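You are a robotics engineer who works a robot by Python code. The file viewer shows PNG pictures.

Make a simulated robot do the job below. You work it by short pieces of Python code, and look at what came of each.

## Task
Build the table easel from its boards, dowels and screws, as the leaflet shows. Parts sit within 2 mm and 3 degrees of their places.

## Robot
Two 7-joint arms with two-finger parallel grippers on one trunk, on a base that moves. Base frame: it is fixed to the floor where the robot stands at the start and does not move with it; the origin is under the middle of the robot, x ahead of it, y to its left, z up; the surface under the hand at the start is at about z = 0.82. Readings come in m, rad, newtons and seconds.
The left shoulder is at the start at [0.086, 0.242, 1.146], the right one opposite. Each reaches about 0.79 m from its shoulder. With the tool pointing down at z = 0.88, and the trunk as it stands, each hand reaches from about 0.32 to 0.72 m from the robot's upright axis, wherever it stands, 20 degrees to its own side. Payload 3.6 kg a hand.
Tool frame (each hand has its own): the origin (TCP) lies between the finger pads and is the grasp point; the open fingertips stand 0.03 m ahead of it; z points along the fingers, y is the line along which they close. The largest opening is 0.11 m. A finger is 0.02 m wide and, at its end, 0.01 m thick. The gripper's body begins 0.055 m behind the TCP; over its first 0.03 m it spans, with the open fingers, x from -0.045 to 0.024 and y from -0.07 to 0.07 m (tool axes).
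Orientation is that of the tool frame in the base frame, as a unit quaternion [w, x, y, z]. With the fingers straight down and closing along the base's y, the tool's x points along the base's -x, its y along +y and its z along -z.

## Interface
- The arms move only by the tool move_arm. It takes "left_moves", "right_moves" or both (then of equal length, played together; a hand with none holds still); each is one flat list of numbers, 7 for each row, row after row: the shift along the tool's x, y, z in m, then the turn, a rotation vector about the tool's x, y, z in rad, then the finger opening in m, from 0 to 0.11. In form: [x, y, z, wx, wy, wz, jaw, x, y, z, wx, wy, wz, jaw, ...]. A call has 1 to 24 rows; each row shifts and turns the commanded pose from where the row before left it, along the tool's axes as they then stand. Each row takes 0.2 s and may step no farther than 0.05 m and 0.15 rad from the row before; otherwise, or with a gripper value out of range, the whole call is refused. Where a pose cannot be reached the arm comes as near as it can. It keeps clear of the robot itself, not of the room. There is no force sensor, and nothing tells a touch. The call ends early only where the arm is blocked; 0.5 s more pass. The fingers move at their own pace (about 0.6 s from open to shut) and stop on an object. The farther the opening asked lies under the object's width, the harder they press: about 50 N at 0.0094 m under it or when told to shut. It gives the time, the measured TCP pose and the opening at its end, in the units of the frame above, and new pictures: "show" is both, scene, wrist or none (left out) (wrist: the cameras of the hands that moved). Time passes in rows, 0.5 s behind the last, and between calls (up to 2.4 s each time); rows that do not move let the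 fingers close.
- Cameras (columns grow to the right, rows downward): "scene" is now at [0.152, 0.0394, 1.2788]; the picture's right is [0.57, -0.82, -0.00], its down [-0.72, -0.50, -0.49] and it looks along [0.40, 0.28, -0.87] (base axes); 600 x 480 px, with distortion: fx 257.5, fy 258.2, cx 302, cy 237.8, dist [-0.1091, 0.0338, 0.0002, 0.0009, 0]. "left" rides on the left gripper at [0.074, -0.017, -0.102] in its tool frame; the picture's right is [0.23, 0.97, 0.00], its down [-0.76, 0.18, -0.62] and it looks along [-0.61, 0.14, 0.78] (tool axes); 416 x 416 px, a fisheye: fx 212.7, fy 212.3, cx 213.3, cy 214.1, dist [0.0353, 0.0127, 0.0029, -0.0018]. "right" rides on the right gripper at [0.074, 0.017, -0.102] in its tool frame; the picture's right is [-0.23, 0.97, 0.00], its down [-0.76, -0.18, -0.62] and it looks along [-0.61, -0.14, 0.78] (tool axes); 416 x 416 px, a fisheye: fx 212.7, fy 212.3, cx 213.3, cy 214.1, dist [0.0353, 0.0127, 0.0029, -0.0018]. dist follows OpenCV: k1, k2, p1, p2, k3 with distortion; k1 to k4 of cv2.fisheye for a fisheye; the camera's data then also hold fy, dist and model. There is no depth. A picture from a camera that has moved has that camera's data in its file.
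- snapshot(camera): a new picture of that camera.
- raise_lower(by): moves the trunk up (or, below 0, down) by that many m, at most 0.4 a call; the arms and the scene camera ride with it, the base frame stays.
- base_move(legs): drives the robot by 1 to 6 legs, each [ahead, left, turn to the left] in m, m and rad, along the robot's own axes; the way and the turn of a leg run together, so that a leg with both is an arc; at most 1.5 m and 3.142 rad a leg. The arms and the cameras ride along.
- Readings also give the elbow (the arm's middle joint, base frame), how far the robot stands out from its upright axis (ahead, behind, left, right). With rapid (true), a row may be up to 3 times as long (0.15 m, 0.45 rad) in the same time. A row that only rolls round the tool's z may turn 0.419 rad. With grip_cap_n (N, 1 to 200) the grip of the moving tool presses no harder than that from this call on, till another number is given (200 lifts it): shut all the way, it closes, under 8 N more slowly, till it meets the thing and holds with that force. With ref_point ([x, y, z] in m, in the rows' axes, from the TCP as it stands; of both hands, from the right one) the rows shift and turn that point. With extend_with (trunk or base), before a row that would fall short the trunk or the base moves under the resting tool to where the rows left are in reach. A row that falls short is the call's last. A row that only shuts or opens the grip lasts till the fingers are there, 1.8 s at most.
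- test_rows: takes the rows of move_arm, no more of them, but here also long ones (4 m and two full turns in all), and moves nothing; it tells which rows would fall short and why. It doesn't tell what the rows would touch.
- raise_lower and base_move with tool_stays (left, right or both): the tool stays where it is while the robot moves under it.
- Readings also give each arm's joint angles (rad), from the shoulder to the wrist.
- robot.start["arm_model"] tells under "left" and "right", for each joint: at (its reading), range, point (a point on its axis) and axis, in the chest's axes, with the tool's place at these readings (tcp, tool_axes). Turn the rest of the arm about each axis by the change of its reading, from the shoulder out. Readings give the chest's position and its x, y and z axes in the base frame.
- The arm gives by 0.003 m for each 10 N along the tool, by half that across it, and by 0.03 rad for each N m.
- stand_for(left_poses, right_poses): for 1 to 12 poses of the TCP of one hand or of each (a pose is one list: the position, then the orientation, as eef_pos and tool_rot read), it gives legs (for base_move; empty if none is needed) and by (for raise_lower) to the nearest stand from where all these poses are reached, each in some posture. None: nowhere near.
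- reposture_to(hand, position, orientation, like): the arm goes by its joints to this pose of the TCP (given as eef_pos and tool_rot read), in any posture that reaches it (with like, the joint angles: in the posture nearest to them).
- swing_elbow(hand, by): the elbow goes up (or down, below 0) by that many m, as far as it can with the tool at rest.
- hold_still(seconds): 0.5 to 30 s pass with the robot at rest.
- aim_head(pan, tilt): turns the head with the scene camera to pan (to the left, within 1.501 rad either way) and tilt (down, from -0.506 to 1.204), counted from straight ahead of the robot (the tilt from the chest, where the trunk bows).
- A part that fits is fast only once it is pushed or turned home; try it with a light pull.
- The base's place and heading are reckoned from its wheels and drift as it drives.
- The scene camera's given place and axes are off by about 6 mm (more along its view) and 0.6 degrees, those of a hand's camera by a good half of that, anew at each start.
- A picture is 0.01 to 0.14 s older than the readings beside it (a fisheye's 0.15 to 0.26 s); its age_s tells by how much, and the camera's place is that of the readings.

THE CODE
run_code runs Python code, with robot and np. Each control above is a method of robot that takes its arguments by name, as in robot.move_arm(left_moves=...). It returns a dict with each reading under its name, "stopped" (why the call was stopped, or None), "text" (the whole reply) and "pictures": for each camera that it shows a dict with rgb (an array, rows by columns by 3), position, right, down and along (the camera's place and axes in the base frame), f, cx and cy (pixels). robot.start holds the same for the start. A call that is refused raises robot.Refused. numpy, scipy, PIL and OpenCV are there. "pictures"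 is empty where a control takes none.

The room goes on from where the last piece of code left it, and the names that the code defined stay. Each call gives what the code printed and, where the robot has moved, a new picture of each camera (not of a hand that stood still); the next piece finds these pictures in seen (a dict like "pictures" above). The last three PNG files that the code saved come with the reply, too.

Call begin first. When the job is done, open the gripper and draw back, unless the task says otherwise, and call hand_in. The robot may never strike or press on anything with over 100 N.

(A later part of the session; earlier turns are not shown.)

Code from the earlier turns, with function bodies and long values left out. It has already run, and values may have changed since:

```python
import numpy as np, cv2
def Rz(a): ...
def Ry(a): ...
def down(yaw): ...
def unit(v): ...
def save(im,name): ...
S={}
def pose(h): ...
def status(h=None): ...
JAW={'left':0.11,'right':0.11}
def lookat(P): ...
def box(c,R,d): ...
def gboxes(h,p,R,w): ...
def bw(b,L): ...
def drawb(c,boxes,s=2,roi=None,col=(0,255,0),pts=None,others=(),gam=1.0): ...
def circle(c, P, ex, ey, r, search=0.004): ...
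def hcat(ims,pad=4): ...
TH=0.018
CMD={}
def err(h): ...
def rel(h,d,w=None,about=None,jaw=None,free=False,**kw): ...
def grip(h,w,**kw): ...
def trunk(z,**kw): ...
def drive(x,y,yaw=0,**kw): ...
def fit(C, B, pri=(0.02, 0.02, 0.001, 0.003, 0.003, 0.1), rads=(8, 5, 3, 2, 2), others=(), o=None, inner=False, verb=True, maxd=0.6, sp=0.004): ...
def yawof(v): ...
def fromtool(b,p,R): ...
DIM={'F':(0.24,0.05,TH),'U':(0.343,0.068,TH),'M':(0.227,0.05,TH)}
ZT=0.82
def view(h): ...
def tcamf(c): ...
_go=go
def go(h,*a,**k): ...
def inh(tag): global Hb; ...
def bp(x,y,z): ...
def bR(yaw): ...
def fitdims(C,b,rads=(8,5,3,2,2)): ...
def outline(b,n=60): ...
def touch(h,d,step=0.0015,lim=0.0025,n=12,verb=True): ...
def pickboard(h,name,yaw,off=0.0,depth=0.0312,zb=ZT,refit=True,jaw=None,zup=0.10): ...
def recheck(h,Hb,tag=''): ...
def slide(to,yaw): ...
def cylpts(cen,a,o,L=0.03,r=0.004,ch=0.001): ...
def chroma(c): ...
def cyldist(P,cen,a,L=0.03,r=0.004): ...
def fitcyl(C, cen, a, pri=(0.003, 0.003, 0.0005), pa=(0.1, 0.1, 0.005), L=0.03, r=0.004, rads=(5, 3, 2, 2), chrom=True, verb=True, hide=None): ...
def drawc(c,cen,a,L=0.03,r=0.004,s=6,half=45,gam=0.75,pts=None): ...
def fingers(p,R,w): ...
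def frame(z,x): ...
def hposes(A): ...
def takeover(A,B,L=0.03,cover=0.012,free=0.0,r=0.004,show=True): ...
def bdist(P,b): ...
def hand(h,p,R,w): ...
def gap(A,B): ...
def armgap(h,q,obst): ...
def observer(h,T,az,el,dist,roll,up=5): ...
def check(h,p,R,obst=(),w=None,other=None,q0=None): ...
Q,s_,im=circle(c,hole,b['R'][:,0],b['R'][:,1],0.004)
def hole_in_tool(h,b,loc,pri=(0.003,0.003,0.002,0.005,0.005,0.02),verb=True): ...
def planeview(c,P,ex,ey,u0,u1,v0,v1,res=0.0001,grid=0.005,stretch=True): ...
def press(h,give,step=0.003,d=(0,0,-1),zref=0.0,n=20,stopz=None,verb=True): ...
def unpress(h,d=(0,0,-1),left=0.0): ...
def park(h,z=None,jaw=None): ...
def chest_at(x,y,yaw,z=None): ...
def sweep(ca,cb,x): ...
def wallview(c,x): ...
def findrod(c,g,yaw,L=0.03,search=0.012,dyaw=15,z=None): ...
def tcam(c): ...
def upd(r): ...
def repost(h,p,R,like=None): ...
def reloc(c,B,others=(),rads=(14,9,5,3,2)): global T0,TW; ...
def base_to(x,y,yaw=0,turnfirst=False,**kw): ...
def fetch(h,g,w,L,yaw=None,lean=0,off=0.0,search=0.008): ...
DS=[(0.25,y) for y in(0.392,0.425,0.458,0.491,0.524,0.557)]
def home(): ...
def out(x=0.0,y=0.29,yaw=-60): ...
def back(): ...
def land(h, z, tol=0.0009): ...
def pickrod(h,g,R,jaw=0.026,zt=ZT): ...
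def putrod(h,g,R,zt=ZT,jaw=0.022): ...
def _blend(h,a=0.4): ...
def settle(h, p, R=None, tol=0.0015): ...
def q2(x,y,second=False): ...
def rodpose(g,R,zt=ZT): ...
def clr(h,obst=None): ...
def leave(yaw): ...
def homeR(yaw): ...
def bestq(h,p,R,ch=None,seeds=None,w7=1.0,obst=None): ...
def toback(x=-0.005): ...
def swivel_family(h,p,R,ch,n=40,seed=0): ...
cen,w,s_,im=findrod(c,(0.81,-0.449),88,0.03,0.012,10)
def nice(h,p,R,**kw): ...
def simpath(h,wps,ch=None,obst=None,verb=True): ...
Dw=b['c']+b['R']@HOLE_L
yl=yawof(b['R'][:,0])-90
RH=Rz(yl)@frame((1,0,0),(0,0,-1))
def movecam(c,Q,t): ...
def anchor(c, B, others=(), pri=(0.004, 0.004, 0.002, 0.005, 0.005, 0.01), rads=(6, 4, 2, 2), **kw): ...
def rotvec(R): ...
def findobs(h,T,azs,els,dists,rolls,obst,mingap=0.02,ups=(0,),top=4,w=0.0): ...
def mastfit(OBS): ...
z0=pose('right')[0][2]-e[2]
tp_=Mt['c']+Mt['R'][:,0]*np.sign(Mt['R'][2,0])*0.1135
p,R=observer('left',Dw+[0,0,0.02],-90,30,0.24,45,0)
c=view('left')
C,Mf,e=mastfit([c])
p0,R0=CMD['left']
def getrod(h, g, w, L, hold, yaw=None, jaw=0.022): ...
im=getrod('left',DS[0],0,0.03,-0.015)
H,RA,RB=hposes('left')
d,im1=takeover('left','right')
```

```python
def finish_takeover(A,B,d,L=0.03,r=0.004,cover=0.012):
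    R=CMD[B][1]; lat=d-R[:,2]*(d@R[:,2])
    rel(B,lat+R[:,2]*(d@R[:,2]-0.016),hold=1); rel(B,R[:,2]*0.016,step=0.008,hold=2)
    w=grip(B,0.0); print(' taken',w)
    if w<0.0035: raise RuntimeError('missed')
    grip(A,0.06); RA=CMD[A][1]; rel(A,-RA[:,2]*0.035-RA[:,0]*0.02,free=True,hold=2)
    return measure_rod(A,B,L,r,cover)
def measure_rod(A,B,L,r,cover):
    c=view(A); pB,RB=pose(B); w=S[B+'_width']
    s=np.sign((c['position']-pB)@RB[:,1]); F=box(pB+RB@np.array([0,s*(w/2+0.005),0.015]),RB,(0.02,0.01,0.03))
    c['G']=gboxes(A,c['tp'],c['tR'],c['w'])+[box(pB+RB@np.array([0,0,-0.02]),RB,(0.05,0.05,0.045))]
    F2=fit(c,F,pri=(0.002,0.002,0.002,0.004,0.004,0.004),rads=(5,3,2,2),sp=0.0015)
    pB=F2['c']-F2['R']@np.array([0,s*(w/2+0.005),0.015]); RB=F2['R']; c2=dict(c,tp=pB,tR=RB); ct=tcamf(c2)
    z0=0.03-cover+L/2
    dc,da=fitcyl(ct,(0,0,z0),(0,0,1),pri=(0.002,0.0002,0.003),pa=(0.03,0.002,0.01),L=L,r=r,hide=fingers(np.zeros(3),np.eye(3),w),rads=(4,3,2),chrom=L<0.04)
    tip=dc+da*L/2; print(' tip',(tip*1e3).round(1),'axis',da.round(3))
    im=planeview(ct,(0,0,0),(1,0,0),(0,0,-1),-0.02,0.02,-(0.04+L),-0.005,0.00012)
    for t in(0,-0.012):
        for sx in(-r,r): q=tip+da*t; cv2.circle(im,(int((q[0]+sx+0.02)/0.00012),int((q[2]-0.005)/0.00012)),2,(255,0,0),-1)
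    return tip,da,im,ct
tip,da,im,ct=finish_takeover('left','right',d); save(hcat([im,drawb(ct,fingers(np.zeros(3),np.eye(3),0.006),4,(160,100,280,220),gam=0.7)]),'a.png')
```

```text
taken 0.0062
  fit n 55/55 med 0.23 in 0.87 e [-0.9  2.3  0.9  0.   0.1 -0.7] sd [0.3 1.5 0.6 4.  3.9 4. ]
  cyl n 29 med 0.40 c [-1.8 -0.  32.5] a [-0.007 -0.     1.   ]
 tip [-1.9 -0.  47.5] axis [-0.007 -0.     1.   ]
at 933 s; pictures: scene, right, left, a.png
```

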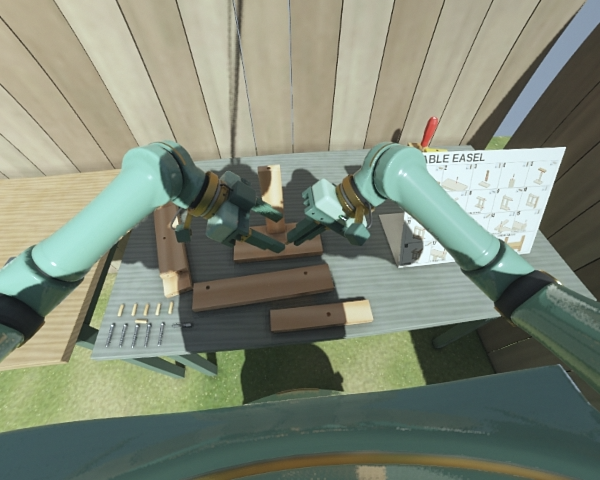

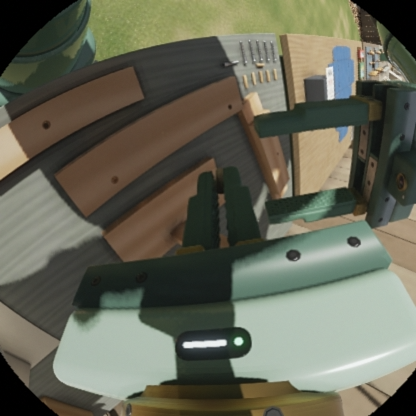

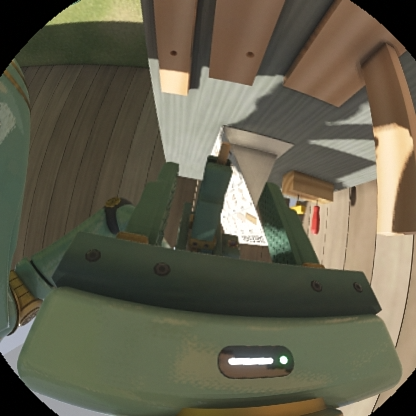

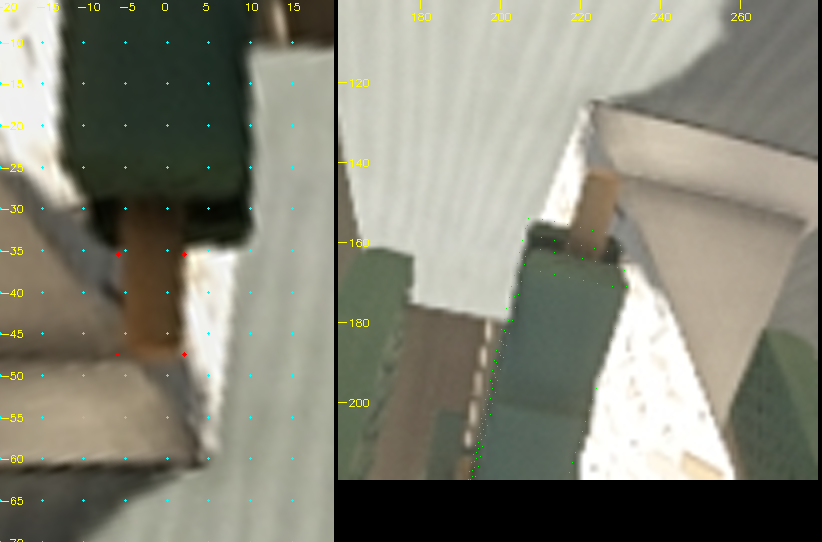

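```python
helpers18 = r'''
I3=np.eye(3)
EM={'L':box((-0.0312,0,0),I3,(0.109,0.244,TH)),'M':box((0,0,0.122),I3,(TH-0.0003,0.0495,0.226)),'T':box((-0.010,0,0.244),I3,(0.0678,0.244,TH)),
    'UL':box((-0.010,0.131,0.110),I3,(0.0678,TH,0.342)),'UR':box((-0.010,-0.131,0.110),I3,(0.0678,TH,0.342)),
    'FL':box((-0.010,0.131,-0.070),I3,(0.24,0.0498,TH)),'FR':box((-0.010,-0.131,-0.070),I3,(0.24,0.0498,TH))}
def parts(A,only=None): return [fromtool(EM[n],A['p'],A['R']) for n in (only or A['has'])]
def ew(A,v): return A['p']+A['R']@np.array(v,float)
def fitasm(C,A,pri=(0.004,0.004,0.001,0.003,0.003,0.02),rads=(6,4,2,2),only=None,o=None,others=(),**kw):
    B=parts(A,only); ot=list(others)+([b for n,b in zip(A['has'],parts(A)) if n not in only] if only else [])
    B2=fit(C,B,pri=pri,rads=rads,o=o,others=ot,**kw); Q=B2[0]['R']@B[0]['R'].T
    return dict(p=B2[0]['c']+Q@(A['p']-B[0]['c']),R=Q@A['R'],has=A['has'])
def aim(h,A,loc,tip,only=None,verb=True,pz=0.0008,inner=True):
    # where the point loc of the assembly lies from the held thing's tip, by the hand's own camera
    c=view(h); A2=fitasm(c,A,pri=(0.003,0.003,pz,0.004,0.004,0.01),rads=(5,3,2,2),only=only,o=ew(A,loc),verb=verb,inner=inner,sp=0.002)
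    P=ew(A2,loc); d=P-(c['tp']+c['tR']@tip)
    if verb: print('  hole from tip',(d*1e3).round(1))
    return d,A2,c
'''
open('helpers18.py','w').write(helpers18); exec(helpers18)
ASM=dict(p=Dw-[0,0,0.009],R=Rz(yl),has=['L','M']); ASM['p'][2]=ZT+0.009
tip=np.array([-0.0016,0,0.047])
rel('left',(0,0.08,0),free=True); park('left',jaw=0.024)
go('right',[((0.32,0.0,1.08),down(10))]); trunk(1.40)
loc=np.array([0,0,0.235]); P=ew(ASM,loc)
go('right',[(P+[-0.03,0,0.10],down(10)),(P+[0,0,0.03]-down(10)@tip,down(10))],hold=2); status('right')
d,A2,c=aim('right',ASM,loc,tip)
Q,s_,im=circle(c,ew(A2,loc),A2['R'][:,0],A2['R'][:,1],0.004,0.002); print((A2['R'].T@(Q-A2['p'])*1e3).round(1),s_)
save(hcat([im,drawb(c,parts(A2),4,(150,60,290,200),pts=[ew(A2,loc)],gam=0.8)]),'a.png')
```

```text
TEST: right hand would fall short: row 6 (row 6: the arm is stretched; short by 0.012 m and 0.0 rad; the last pose is in reach with the trunk moved by -0.05 m; with extend_with the robot looks for a place from which the rows are in reach)
Traceback (most recent call last):
  File "code111", line 26, in <module>
    go('right',[(P+[-0.03,0,0.10],down(10)),(P+[0,0,0.03]-down(10)@tip,down(10))],hold=2); status('right')
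    ~~^^^^^^^^^^^^^^^^^^^^^^^^^^^^^^^^^^^^^^^^^^^^^^^^^^^^^^^^^^^^^^^^^^^^^^^^^^^^^^^^^^^
RuntimeError: falls short
at 942 s; pictures: scene, right, left
```

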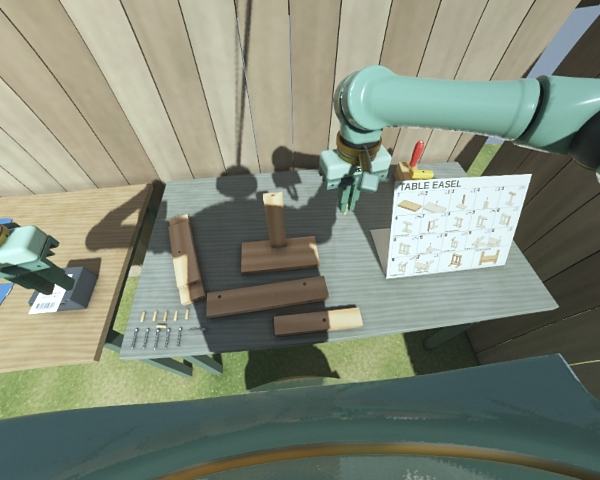

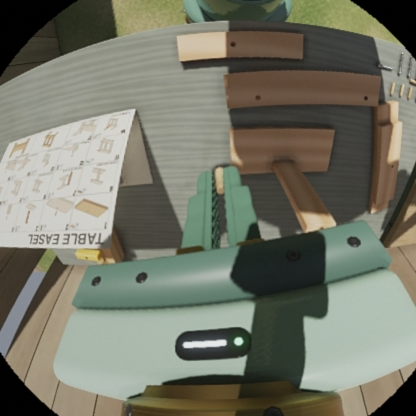

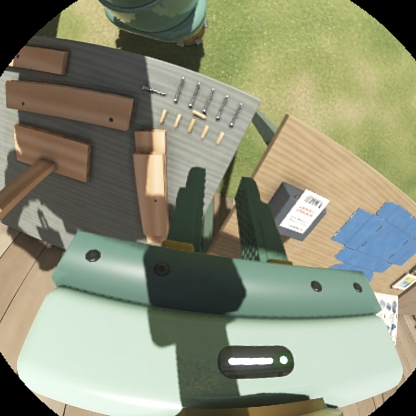

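```python
drive(-0.04,0.15,0)
go('right',[(P+[-0.03,0,0.11],down(10)),(P+[0,0,0.03]-down(10)@tip,down(10))],hold=2); status('right')
ASM=fitasm(view('right'),ASM,pri=(0.008,0.008,0.001,0.002,0.002,0.02),rads=(12,8,5,3))
d,A2,c=aim('right',ASM,loc,tip)
Q,s_,im=circle(c,ew(A2,loc),A2['R'][:,0],A2['R'][:,1],0.004,0.002); print((A2['R'].T@(Q-A2['p'])*1e3).round(1),s_)
save(hcat([im,drawb(c,parts(A2),4,(150,60,290,200),pts=[ew(A2,loc)],gam=0.8)]),'a.png')
```

```text
right p [0.4555 0.1511 1.1411] x [-0.985 -0.174  0.002] z [-0.002 -0.002 -1.   ] w 0.0062 q [ 1.5   0.08 -1.66  1.17  2.05 -1.74  1.45] elb [ 0.2974 -0.0871  1.3709]
t 945.6 base [-0.0418  0.1483 -0.0017] chest [-0.0323  0.1496  1.4021] stopped None
  fit n 246/288 med 0.12 in 0.86 e [-1.1 -1.2  0.1 -1.2  0.7 -0. ] sd [0.2 0.2 0.7 1.3 1.8 2.9]
  fit n 476/602 med 0.08 in 0.94 e [ 0.9  0.2  0.2 -1.3  4.3 -0.6] sd [0.2 0.1 0.4 0.8 0.9 1.4]
  hole from tip [ -1.4  -1.1 -29.7]
[ -0.  -0. 235.] 0.5924804210662842
at 946 s; pictures: scene, right, left, a.png
```

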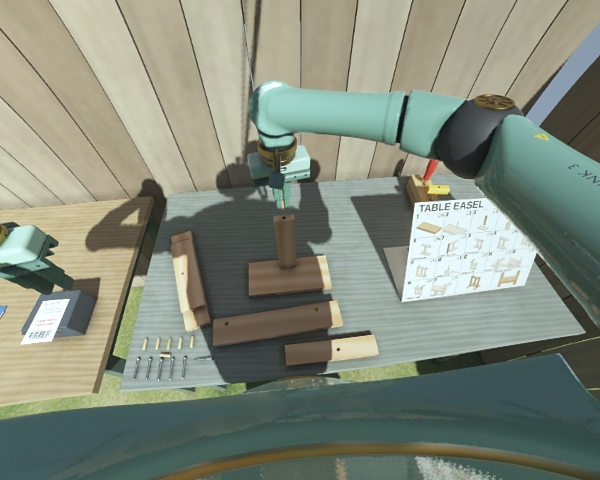

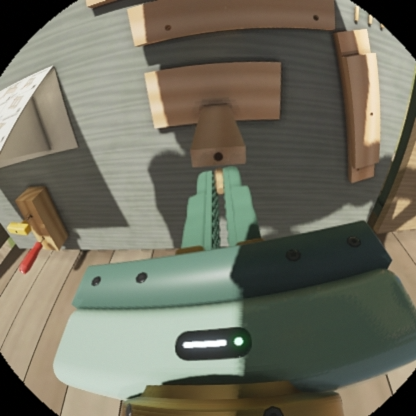

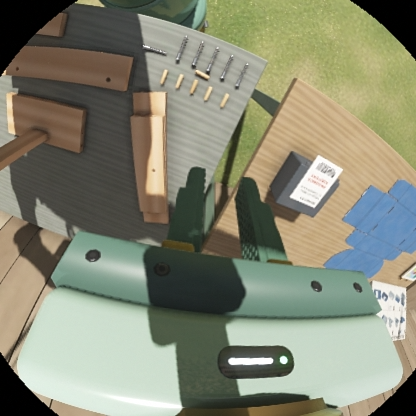

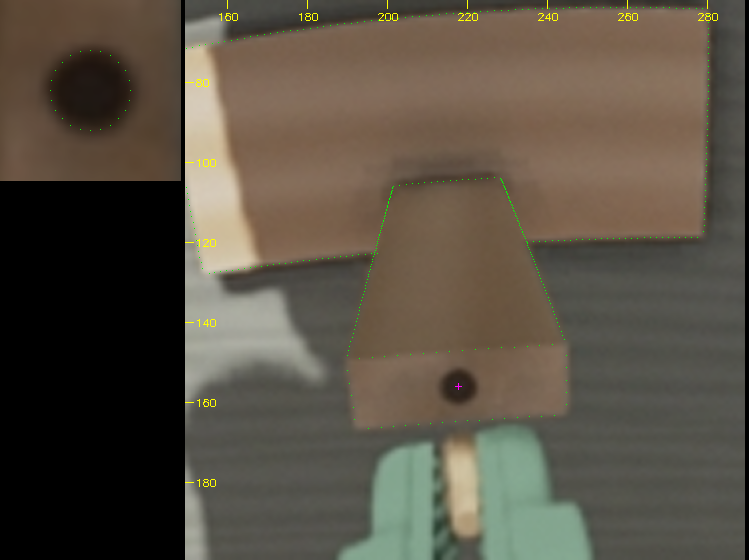

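```python
helpers19 = r'''
def lineup(h,A,loc,tip,gapz=0.003,tol=0.0005,only=None,n=5):
    for i in range(n):
        d,A,c=aim(h,A,loc,tip,only,verb=False); print('  hole from tip',(d*1e3).round(1))
        if np.hypot(d[0],d[1])<tol and abs(d[2]+gapz)<0.002: break
        rel(h,(d[0],d[1],(d[2]+gapz)*(abs(d[2]+gapz)>0.001)),step=0.015,hold=2)
    else: d,A,c=aim(h,A,loc,tip,only,verb=False); print('  hole from tip',(d*1e3).round(1))
    return d,A,c
def feel(h,zs,depth=0.0035,give=0.0055,step=0.0015,n=12):
    # zs: TCP height at which the tip meets the face. True once the tip is in by depth
    log=[]
    for i in range(n):
        rel(h,(0,0,-step),hold=1); e=err(h)[0][2]; dz=zs-pose(h)[0][2]; log.append('%.1f/%.1f'%(dz*1e3,e*1e3))
        if dz>depth or e>give: break
    print('  depth/give',' '.join(log)); return dz>depth*0.8
'''
open('helpers19.py','w').write(helpers19); exec(helpers19)
d,ASM,c=lineup('right',A2,loc,tip)
zs=c['tp'][2]+d[2]; print(zs,pose('right')[0][2]+d[2])
ok=feel('right',zs); print(ok)
if ok:
    press('right',0.0105,zref=zs,step=0.002)
    d,A2,c=aim('right',ASM,loc,tip); print('hole in tool',(ew(A2,loc)-c['tp'])@c['tR'])
```

```text
hole from tip [ -1.3  -1.  -29.7]
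  hole from tip [-0.8 -0.6 -3.1]
  hole from tip [ 0.3  0.2 -3.8]
1.1114725389262339 1.1106815309199916
  depth/give -1.1/-0.3 -1.7/1.8 -1.7/3.3 -1.7/4.8 -0.2/4.8 -0.2/6.3
False
at 950 s; pictures: scene, right
```

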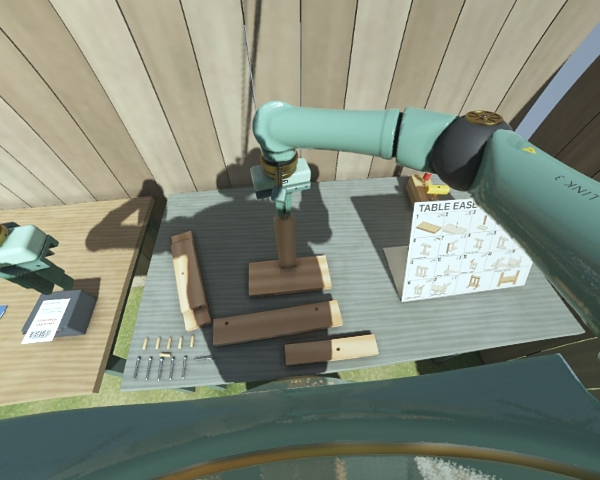

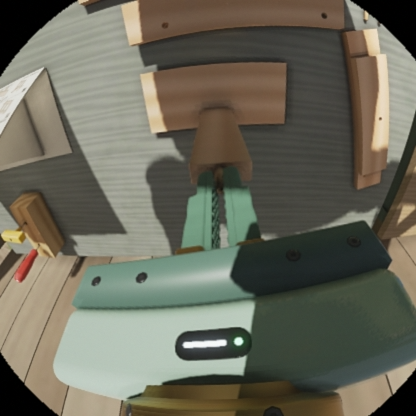

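```python
d,A2,c=aim('right',ASM,loc,tip); print('hole in tool',(ew(A2,loc)-c['tp'])@c['tR'])
unpress('right',left=0.001)
P=ew(A2,loc)
o=findobs('left',P+[0,0,0.01],[-80,-60],[10,20],[0.17,0.2],[-90,-45,0,45],parts(ASM))
```

```text
fit n 446/574 med 0.07 in 0.93 e [ 0.2  0.1  0.1 -1.2 -2.1  0.6] sd [0.4 0.2 0.3 0.9 1.9 1.4]
  hole from tip [ 0.2  0.4 -1.3]
hole in tool [-0.0019  0.0003  0.0482]
(0.19, -80, 10, 0.17, -90, 0, np.float64(0.054), array([ 0.7,  0.2, -0.5,  0.7,  2.3, -1.5,  0.3]))
(0.19, -80, 20, 0.17, -90, 0, np.float64(0.046), array([ 0.7,  0.2, -0.5,  0.9,  2.1, -1.4,  0.5]))
(0.19, -60, 10, 0.17, -90, 0, np.float64(0.05), array([ 0.4,  0.4, -0.5,  1.4,  2.1, -0.8,  0.4]))
(0.19, -60, 20, 0.17, -90, 0, np.float64(0.051), array([ 0.5,  0.5, -0.6,  1.5,  1.7, -0.8,  0.8]))
at 951 s; pictures: scene
```

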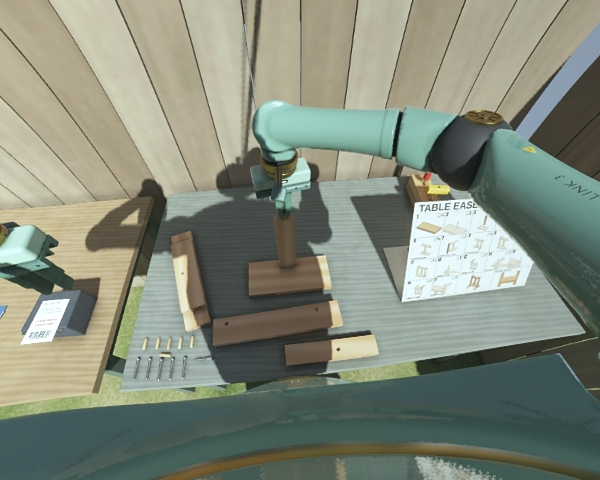

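```python
p,R=observer('left',P+[0,0,0.01],-80,20,0.17,-90,0); print(p)
go('left',[(p+[-0.08,0.14,0.02],R,0.0),(p+[-0.01,0.06,0],R),(p,R)],step=0.03,hold=2); status('left')
cl=view('left'); Al=fitasm(cl,ASM,pri=(0.003,0.003,0.002,0.003,0.003,0.005),only=['M'],o=P,inner=True,sp=0.002); Pl=ew(Al,loc); tR=pose('right')[1]
save(hcat([planeview(cl,Pl,tR[:,0],(0,0,1),-0.02,0.02,-0.015,0.035),drawb(cl,parts(Al),5,(170,30,270,130),pts=[Pl],gam=0.8)]),'a.png')
```

```text
[0.5175 0.2314 1.0815]
left p [0.5163 0.2305 1.0831] x [-0.985 -0.173  0.001] z [ 0.163 -0.926 -0.34 ] w 0.0001 q [ 0.77  0.33 -0.68  0.96  2.25 -1.28  0.44] elb [0.2098 0.4757 1.1961]
t 955.1 base [-0.0418  0.1483 -0.0017] chest [-0.0319  0.1492  1.4021] stopped None
  fit n 342/404 med 0.14 in 0.85 e [-0.   0.2  1.  -0.4 -1.3  1.1] sd [0.1 0.7 0.5 2.4 0.8 2.6]
at 955 s; pictures: scene, left, a.png
```

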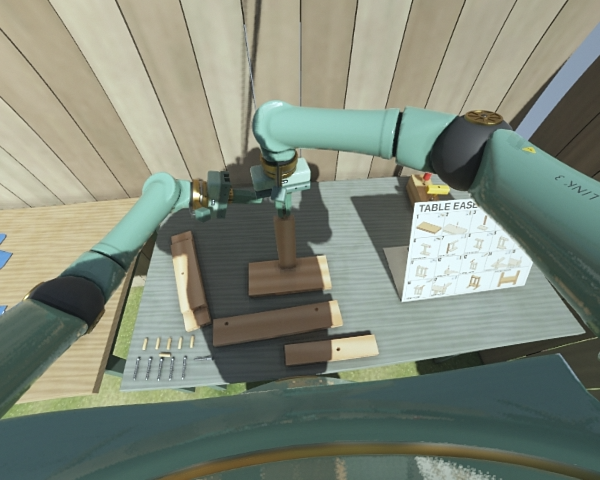

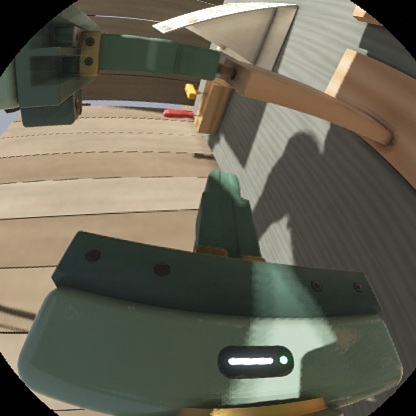

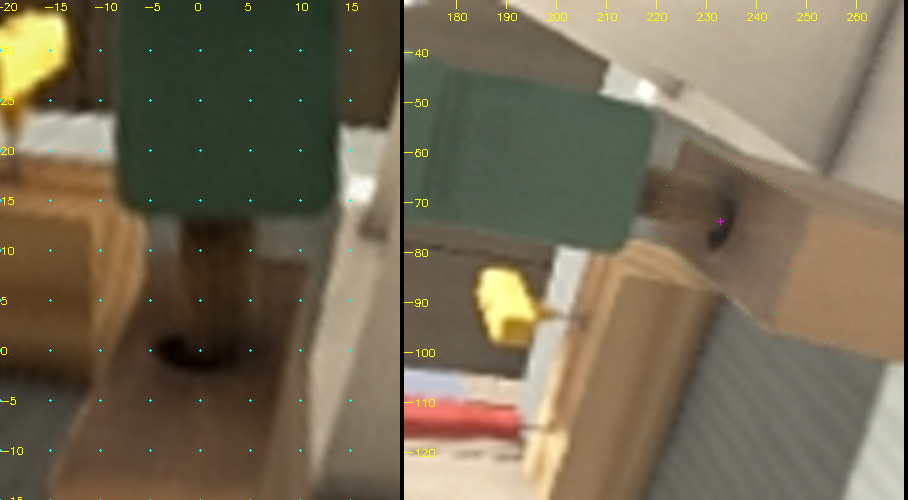

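```python
def sideoff(c,P,ex,z0=0.005,z1=0.011,r=0.004,rng=0.004):
    # offset along ex of a standing rod seen between heights z0 and z1 over P
    res=0.0001; im=planeview(c,P,ex,(0,0,1),-0.014,0.014,z0,z1,res,0,False).astype(np.float32); pr=im.mean(0)
    g=np.linalg.norm(pr[8:]-pr[:-8],axis=1); g=np.sqrt(cv2.GaussianBlur(g[None],(0,0),2)[0]); u=-0.014+(np.arange(len(g))+4)*res
    xs=np.arange(-rng,rng,0.00005); sc=np.interp(xs-r*0.97,u,g)+np.interp(xs+r*0.97,u,g); return xs[sc.argmax()]
def sidelook(o,h,A,loc,only,**kw):
    c=view(o); P=ew(A,loc); Al=fitasm(c,A,pri=(0.003,0.003,0.002,0.003,0.003,0.005),only=only,o=P,inner=True,sp=0.002,verb=False); Pl=ew(Al,loc)
    v=Pl-c['position']; ex=unit(np.cross(v,[0,0,1])); u=sideoff(c,Pl,ex,**kw)
    im=planeview(c,Pl,ex,(0,0,1),-0.016,0.016,-0.01,0.03); x=int((u+0.016)/0.0001); cv2.line(im,(x,180),(x,260),(255,0,0),1)
    print('  side: rod is %.1f mm along'%(u*1e3),ex.round(2)); return u*ex,im
rel('right',-tR[:,0]*0.0019+[0,0,0.003],hold=2)
e,im=sidelook('left','right',ASM,loc,['M'],z0=0.007,z1=0.012); d,A2,c=aim('right',ASM,loc,tip); save(im,'a.png')
```

```text
side: rod is -2.3 mm along [-0.98 -0.17  0.  ]
  fit n 436/580 med 0.07 in 0.95 e [-0.5 -0.1  0.   1.2 -0.7 -0.4] sd [0.4 0.1 0.3 0.9 1.6 1.4]
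  hole from tip [-1.6  0.2 -2.7]
at 956 s; pictures: scene, a.png
```

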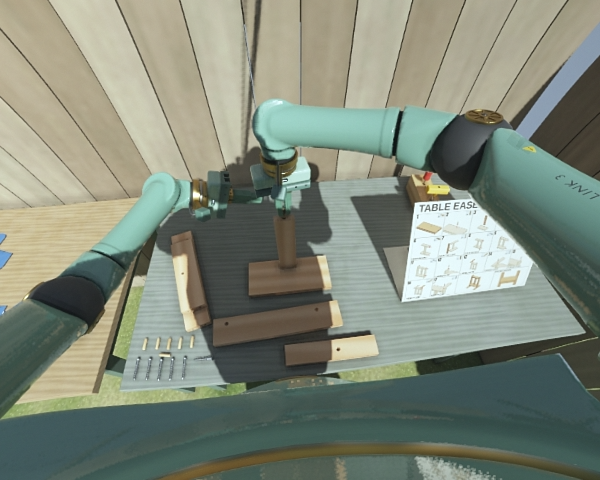

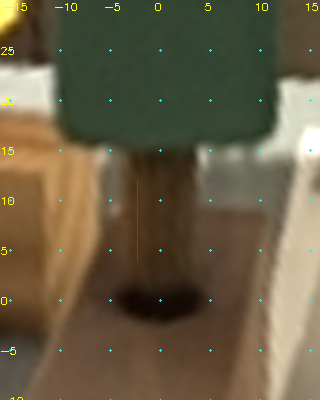

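```python
zs=pose('right')[0][2]+d[2]
ok=feel('right',zs); print(ok)
if ok:
    press('right',0.0105,zref=zs,step=0.002)
    d,A2,c=aim('right',ASM,loc,tip); print('hole in tool',(ew(A2,loc)-c['tp'])@c['tR'])
e,im=sidelook('left','right',ASM,loc,['M']); save(im,'a.png')
```

```text
depth/give -1.8/-0.1 -0.9/0.5 1.4/-0.3 1.3/1.3 2.0/2.1 2.3/3.3 4.3/2.8
True
  (z,give) -4.0/5.1 -5.0/6.1 -5.8/7.3 -6.6/8.5 -7.3/9.8 lat [0.6 0.6]
  fit n 447/572 med 0.07 in 0.96 e [ 0.8 -0.4 -0.9  0.3 -0.6  0.8] sd [0.3 0.1 0.3 0.8 1.6 1.3]
  hole from tip [-1.7 -0.5  8.8]
hole in tool [ 0.0001 -0.0002  0.0382]
  side: rod is -2.0 mm along [-0.98 -0.18  0.  ]
at 962 s; pictures: scene, right, a.png
```

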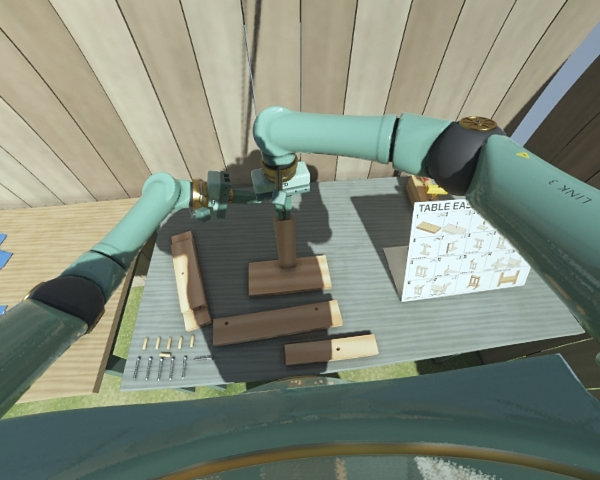

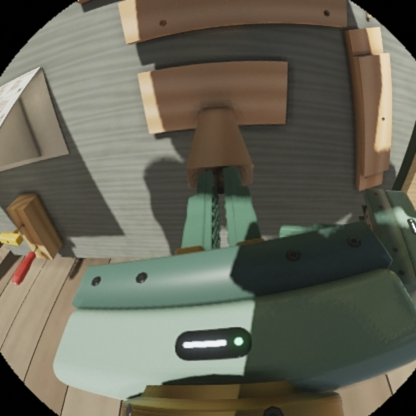

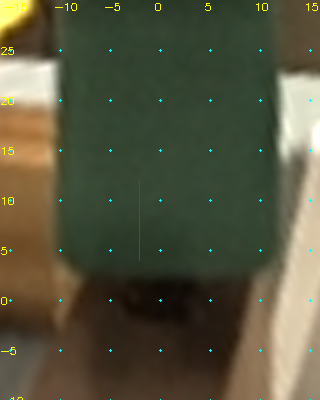

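```python
def presshome(h,P,proud,maxgive=0.0225,top=None,verb=True):
    # P: the hole's mouth. Press with the shut fingertips till the rod stands proud by that much
    top=top or 0.024
    go(h,[(np.array([P[0],P[1],P[2]+top+0.03]),None)],step=0.015,hold=1); zref=P[2]+0.03; log=[]; extra=0
    for i in range(30):
        e=err(h)[0][2]; st=0.003 if e<0.016 else 0.0015
        rel(h,(0,0,-st),hold=1); e=err(h)[0][2]; z=pose(h)[0][2]-zref; log.append('%.1f/%.1f'%(z*1e3,e*1e3))
        if e>maxgive-0.0005: break
        if z<proud+0.0006:
            extra+=1
            if extra>=2 and e>0.012: break
    if verb: print('  proud/give',' '.join(log),'lat',(err(h)[0][:2]*1e3).round(1))
    unpress(h); rel(h,(0,0,0.035),free=True,hold=2); return z
P=ew(A2,loc); P[2]=1.0641
unpress('right'); grip('right',0.022); rel('right',(0,0,0.022),free=True); grip('right',0.0)
presshome('right',P,0.012,top=0.027)
e,im=sidelook('left','right',ASM,loc,['M']); save(im,'a.png')
```

```text
proud/give 24.4/-0.1 20.9/-0.6 20.5/2.0 20.4/4.9 20.1/7.6 19.5/10.0 18.4/11.9 17.2/13.7 14.8/14.3 13.9/16.4 12.3/16.3 12.0/17.5 lat [-1.2 -0.5]
  side: rod is -1.8 mm along [-0.98 -0.18  0.  ]
at 974 s; pictures: scene, right, a.png
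```

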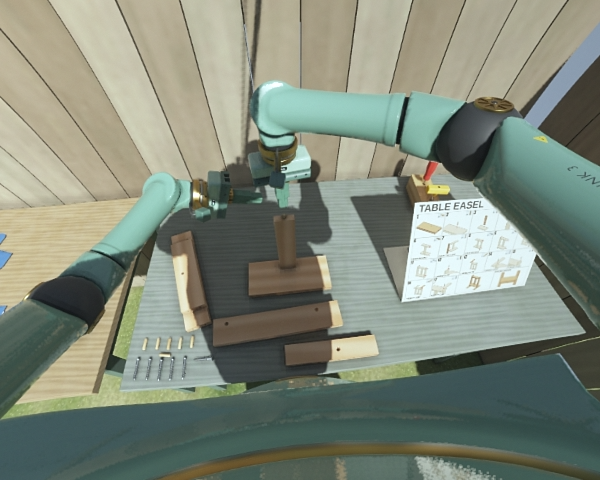

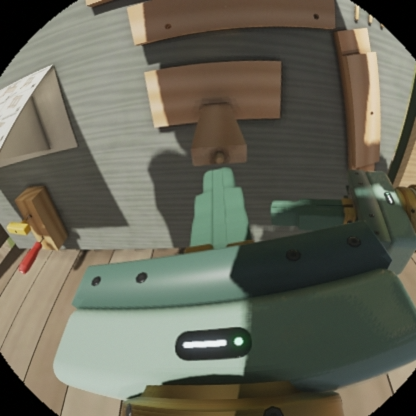

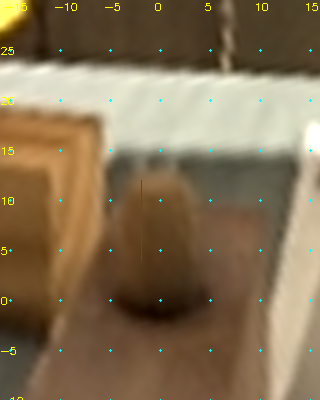

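```python
go('right',[(np.array([P[0],P[1],P[2]+0.016+0.03]),None)],step=0.015,hold=1)
press('right',0.021,zref=P[2]+0.03,step=0.004)
unpress('right'); rel('right',(0,0,0.05),free=True,hold=2)
c=view('right'); ASM=fitasm(c,ASM); print(ASM['p'],yawof(ASM['R'][:,0]))
p0,R0=CMD['left']; go('left',[(p0+[-0.02,0.10,0.0],R0),((0.45,0.45,1.05),down(18),0.096)],step=0.03)
go('right',[((0.33,-0.08,1.2),down(0))]); trunk(1.30); status()
```

```text
(z,give) 13.0/1.3 12.9/5.2 12.8/9.1 12.7/13.0 12.6/16.9 10.7/19.0 10.3/21.1 lat [1.  0.8]
  fit n 232/293 med 0.08 in 0.92 e [ 0.3  0.6  0.4 -0.7  0.1  1.5] sd [0.2 0.1 0.5 1.2 1.8 2.1]
[0.4561 0.1499 0.8299] 1.2531276844570525
left p [0.4491 0.4487 0.9481] x [-0.951 -0.309 -0.   ] z [ 0.  0. -1.] w 0.0958 q [ 1.04  0.81 -1.19  1.5   1.73 -1.78  1.5 ] elb [0.2039 0.597  1.1781]
right p [ 0.3307 -0.0798  1.0979] x [-1.    -0.001 -0.003] z [ 0.003  0.004 -1.   ] w 0.0001 q [ 1.75  0.99 -1.74  2.18  2.13 -1.77  1.74] elb [ 0.1986 -0.3342  1.3153]
t 987.6 base [-0.0418  0.1483 -0.0017] chest [-0.0166  0.1489  1.3004] stopped None
at 988 s; pictures: scene, right, left
```

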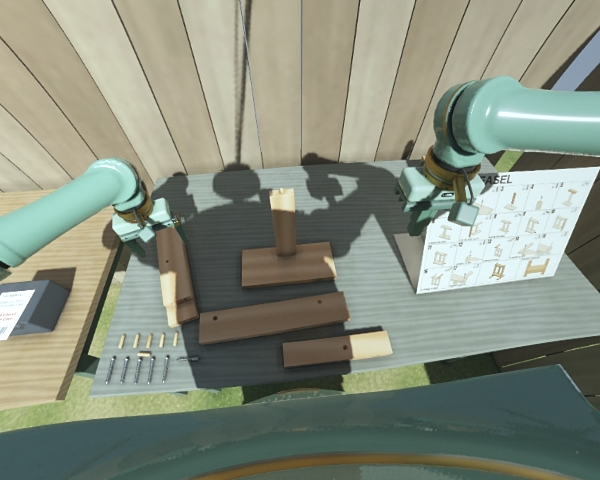

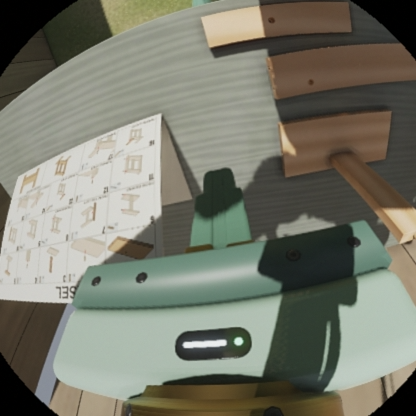

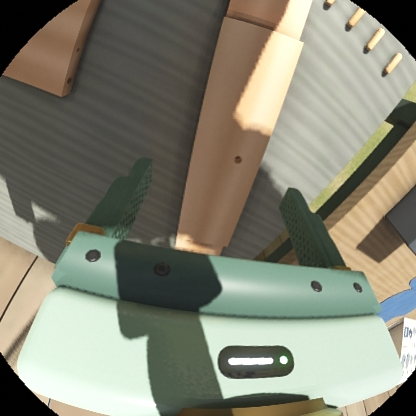

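```python
P=ew(ASM,loc); P[2]=1.0641
go('right',[((0.42,0.12,1.16),down(10)),(np.array([P[0],P[1],P[2]+0.06]),down(10))],hold=2); status('right')
d,A2,c=aim('right',ASM,loc,np.array([0.0008,0,0.03])); rel('right',(d[0],d[1],d[2]+0.014),step=0.015)
press('right',0.0238,zref=P[2]+0.03,step=0.0035); rel('right',(0,0,0),hold=5); print(pose('right')[0][2]-P[2]-0.03)
d,A2,c=aim('right',ASM,loc,np.array([0.0008,0,0.03]))
unpress('right'); rel('right',(0,0,0.05),free=True,hold=2)
```

```text
right p [0.4586 0.1497 1.1221] x [-0.986 -0.168  0.002] z [-0.002 -0.002 -1.   ] w 0.0001 q [ 1.74  0.12 -1.68  1.28  2.27 -1.83  1.56] elb [ 0.3159 -0.1013  1.3287]
t 990.5 base [-0.0418  0.1483 -0.0017] chest [-0.0168  0.1496  1.3   ] stopped None
  fit n 500/603 med 0.13 in 0.93 e [ 1.1 -0.5 -0.8  1.1  1.2 -1. ] sd [0.2 0.1 0.3 0.8 0.9 1.4]
  hole from tip [ -0.1   0.1 -27.7]
STOPPED stopped in row 2 (right hand): the arm was blocked; the commanded pose is now the measured one
Traceback (most recent call last):
  File "code120", line 5, in <module>
    press('right',0.0238,zref=P[2]+0.03,step=0.0035); rel('right',(0,0,0),hold=5); print(pose('right')[0][2]-P[2]-0.03)
    ~~~~~^^^^^^^^^^^^^^^^^^^^^^^^^^^^^^^^^^^^^^^^^^^
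  File "code64", line 9, in press
    rel(h,d*min(step,give-e+0.0005),hold=1); e=-err(h)[0]@d; z=pose(h)[0][2]-zref; log.append((round(z*1e3,1),round(e*1e3,1)))
    ~~~^^^^^^^^^^^^^^^^^^^^^^^^^^^^^^^^^^^^
RuntimeError: stopped
at 996 s; pictures: scene, right
```

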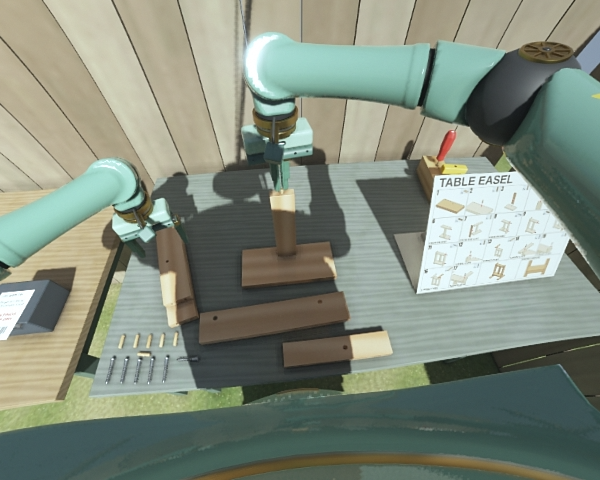

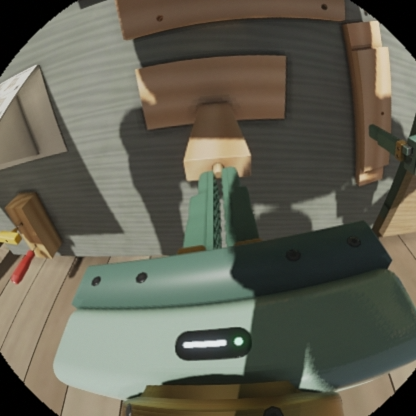

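```python
import os,glob
print(status('right')); print(status('left'))
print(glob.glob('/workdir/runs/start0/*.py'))
print(CMD, JAW)
print({k:(v if not isinstance(v,dict) else '...') for k,v in S.items() if k not in('text','pictures')} if isinstance(S,dict) else S)
```

```text
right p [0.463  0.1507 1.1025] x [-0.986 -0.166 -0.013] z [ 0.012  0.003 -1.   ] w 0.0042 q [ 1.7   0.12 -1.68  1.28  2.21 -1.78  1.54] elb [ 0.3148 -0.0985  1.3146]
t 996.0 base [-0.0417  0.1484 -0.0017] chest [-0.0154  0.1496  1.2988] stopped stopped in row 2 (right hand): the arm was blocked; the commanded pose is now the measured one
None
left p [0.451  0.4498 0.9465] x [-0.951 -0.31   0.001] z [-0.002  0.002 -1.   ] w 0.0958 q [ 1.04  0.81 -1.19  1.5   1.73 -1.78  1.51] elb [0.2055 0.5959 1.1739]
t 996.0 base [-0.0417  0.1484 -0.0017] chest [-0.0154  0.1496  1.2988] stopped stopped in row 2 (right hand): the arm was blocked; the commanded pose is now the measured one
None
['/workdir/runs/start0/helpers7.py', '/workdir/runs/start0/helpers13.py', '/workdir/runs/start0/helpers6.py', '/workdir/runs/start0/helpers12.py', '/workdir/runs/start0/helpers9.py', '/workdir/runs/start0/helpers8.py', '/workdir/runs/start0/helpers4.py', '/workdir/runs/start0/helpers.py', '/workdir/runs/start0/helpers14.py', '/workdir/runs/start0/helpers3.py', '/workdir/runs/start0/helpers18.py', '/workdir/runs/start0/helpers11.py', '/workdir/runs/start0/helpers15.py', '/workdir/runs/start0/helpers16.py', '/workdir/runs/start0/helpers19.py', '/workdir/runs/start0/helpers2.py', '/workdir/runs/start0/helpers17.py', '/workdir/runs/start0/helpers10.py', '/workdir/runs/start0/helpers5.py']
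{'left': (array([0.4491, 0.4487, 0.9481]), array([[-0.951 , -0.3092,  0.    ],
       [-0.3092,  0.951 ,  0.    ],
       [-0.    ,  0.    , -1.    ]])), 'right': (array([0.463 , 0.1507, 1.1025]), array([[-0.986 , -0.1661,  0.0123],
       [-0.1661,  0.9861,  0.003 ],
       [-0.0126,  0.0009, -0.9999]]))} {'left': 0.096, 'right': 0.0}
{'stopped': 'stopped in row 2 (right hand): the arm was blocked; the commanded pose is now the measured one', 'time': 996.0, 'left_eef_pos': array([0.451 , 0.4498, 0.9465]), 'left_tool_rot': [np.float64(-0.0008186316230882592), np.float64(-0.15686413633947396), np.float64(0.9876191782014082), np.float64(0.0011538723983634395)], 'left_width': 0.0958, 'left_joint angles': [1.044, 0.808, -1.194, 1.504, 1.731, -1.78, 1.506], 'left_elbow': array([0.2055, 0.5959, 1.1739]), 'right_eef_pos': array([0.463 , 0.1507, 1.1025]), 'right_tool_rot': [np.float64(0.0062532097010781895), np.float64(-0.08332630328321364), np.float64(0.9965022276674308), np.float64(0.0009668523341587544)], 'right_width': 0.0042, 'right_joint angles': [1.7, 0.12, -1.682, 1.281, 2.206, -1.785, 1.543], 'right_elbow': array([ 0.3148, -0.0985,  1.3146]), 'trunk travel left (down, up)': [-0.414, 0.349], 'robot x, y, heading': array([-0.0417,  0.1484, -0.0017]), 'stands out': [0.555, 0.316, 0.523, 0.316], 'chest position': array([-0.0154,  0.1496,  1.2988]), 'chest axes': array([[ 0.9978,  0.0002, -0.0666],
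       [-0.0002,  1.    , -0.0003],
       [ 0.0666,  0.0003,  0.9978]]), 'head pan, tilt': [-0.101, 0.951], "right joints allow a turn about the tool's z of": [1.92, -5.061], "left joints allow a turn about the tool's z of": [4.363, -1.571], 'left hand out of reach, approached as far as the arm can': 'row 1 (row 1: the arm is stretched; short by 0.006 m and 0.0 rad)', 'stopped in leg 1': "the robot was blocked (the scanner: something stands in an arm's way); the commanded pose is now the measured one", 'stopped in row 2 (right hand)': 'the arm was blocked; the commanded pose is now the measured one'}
at 996 s; pictures: none, as the robot has not moved
```

```python
import inspect
rel('right',(0,0,0.03),step=0.01,hold=2,free=True) if False else None
r=_go('right',[(CMD['right'][0]+[0,0,0.03],down(10))],step=0.01,hold=2,test=False)
status('right')
c=view('right'); save(drawb(c,parts(ASM),2),'a.png')
c2=lookat((0.45,0.15,0.95)); save(drawb(c2,parts(ASM),2),'b.png')
```

```text
right p [0.461  0.1497 1.1317] x [-0.985 -0.174  0.001] z [-0.002  0.002 -1.   ] w 0.0041 q [ 1.75  0.12 -1.67  1.27  2.29 -1.84  1.55] elb [ 0.3138 -0.1001  1.3348]
t 997.7 base [-0.0418  0.1483 -0.0017] chest [-0.0159  0.1483  1.2999] stopped None
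at 999 s; pictures: scene, right, a.png, b.png
```

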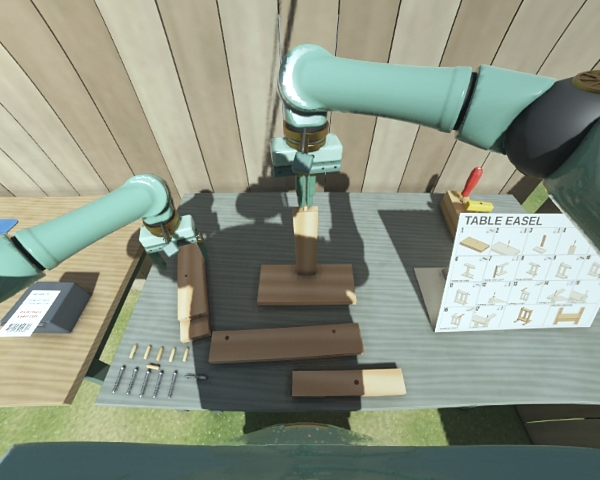

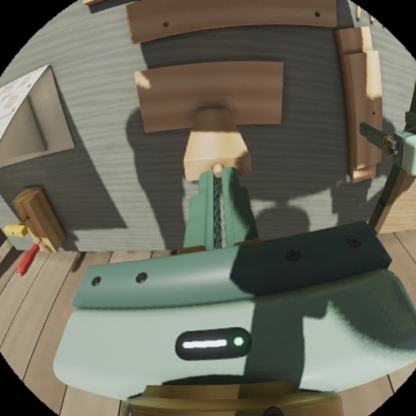

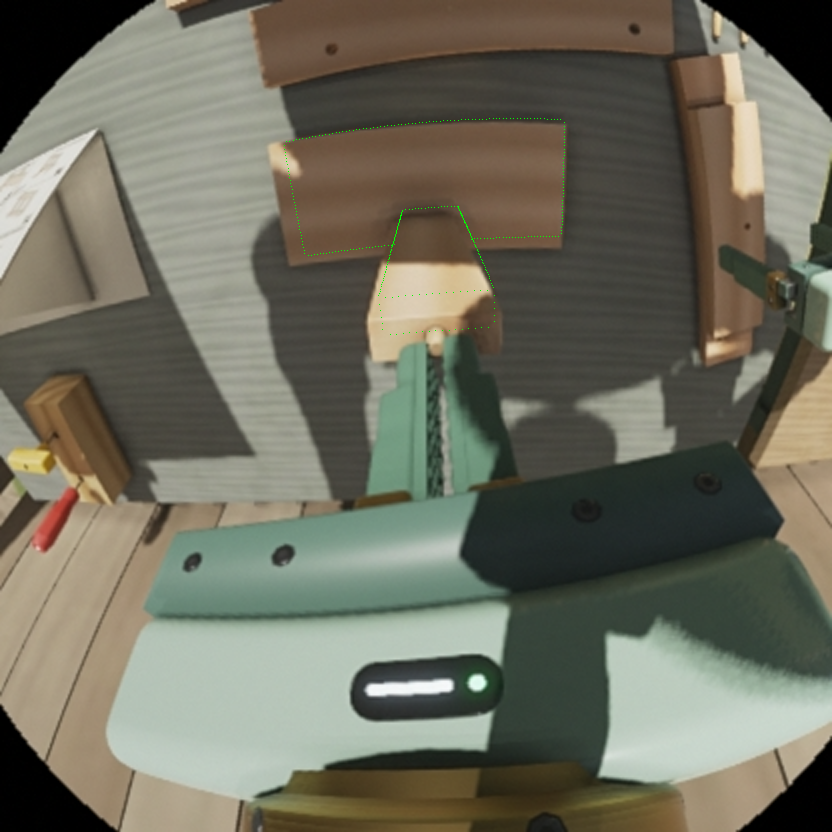

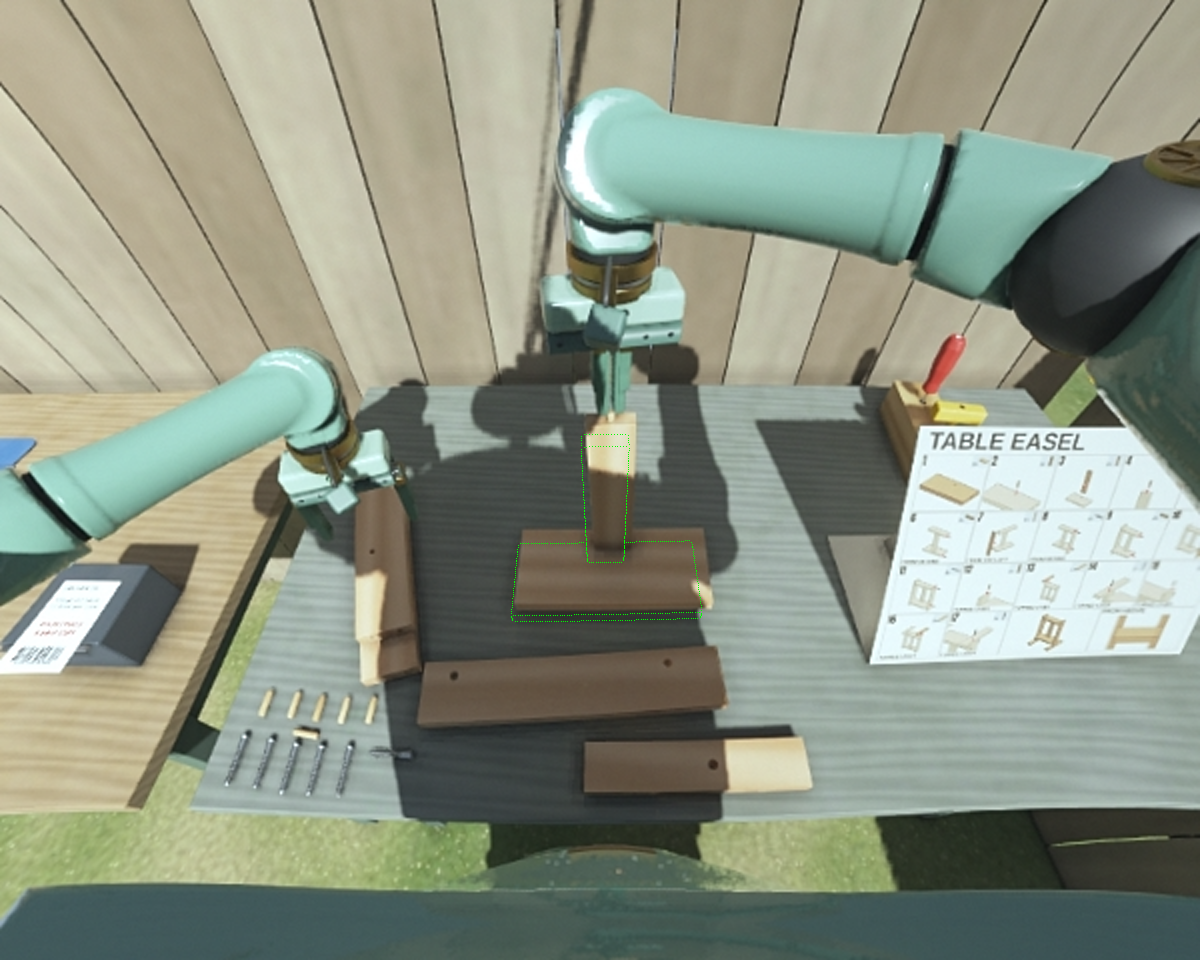

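```python
A0=dict(ASM); A1=dict(ASM); A1['p']=ASM['p']+[0.005,0,0.037]
A2=fitasm([c],A1,pri=(0.01,0.01,0.01,0.03,0.03,0.03),rads=(10,6,4,2,2))
print(A2['p'],rotvec(A2['R']), ew(A2,(0,0,0.235)))
lows=[bw(b,np.array([[i,j,-1] for i in(-1,1) for j in(-1,1)]))[:,2] for b in parts(A2,['L'])]; print(lows)
save(drawb(c,parts(A2),2),'a.png'); save(drawb(c2,parts(A2),4,(200,150,400,350)),'b.png')
```

```text
fit n 229/288 med 0.08 in 0.93 e [ -3.4  -5.1 -10.3 -22.3 -19.4 -19.4] sd [0.1 0.1 0.5 1.1 1.8 1.9]
[0.4588 0.1431 0.8569] [-0.0254 -0.0154  0.0024] [0.4552 0.1491 1.0918]
[array([0.8497, 0.8435, 0.8514, 0.8452])]
at 999 s; pictures: a.png, b.png
```

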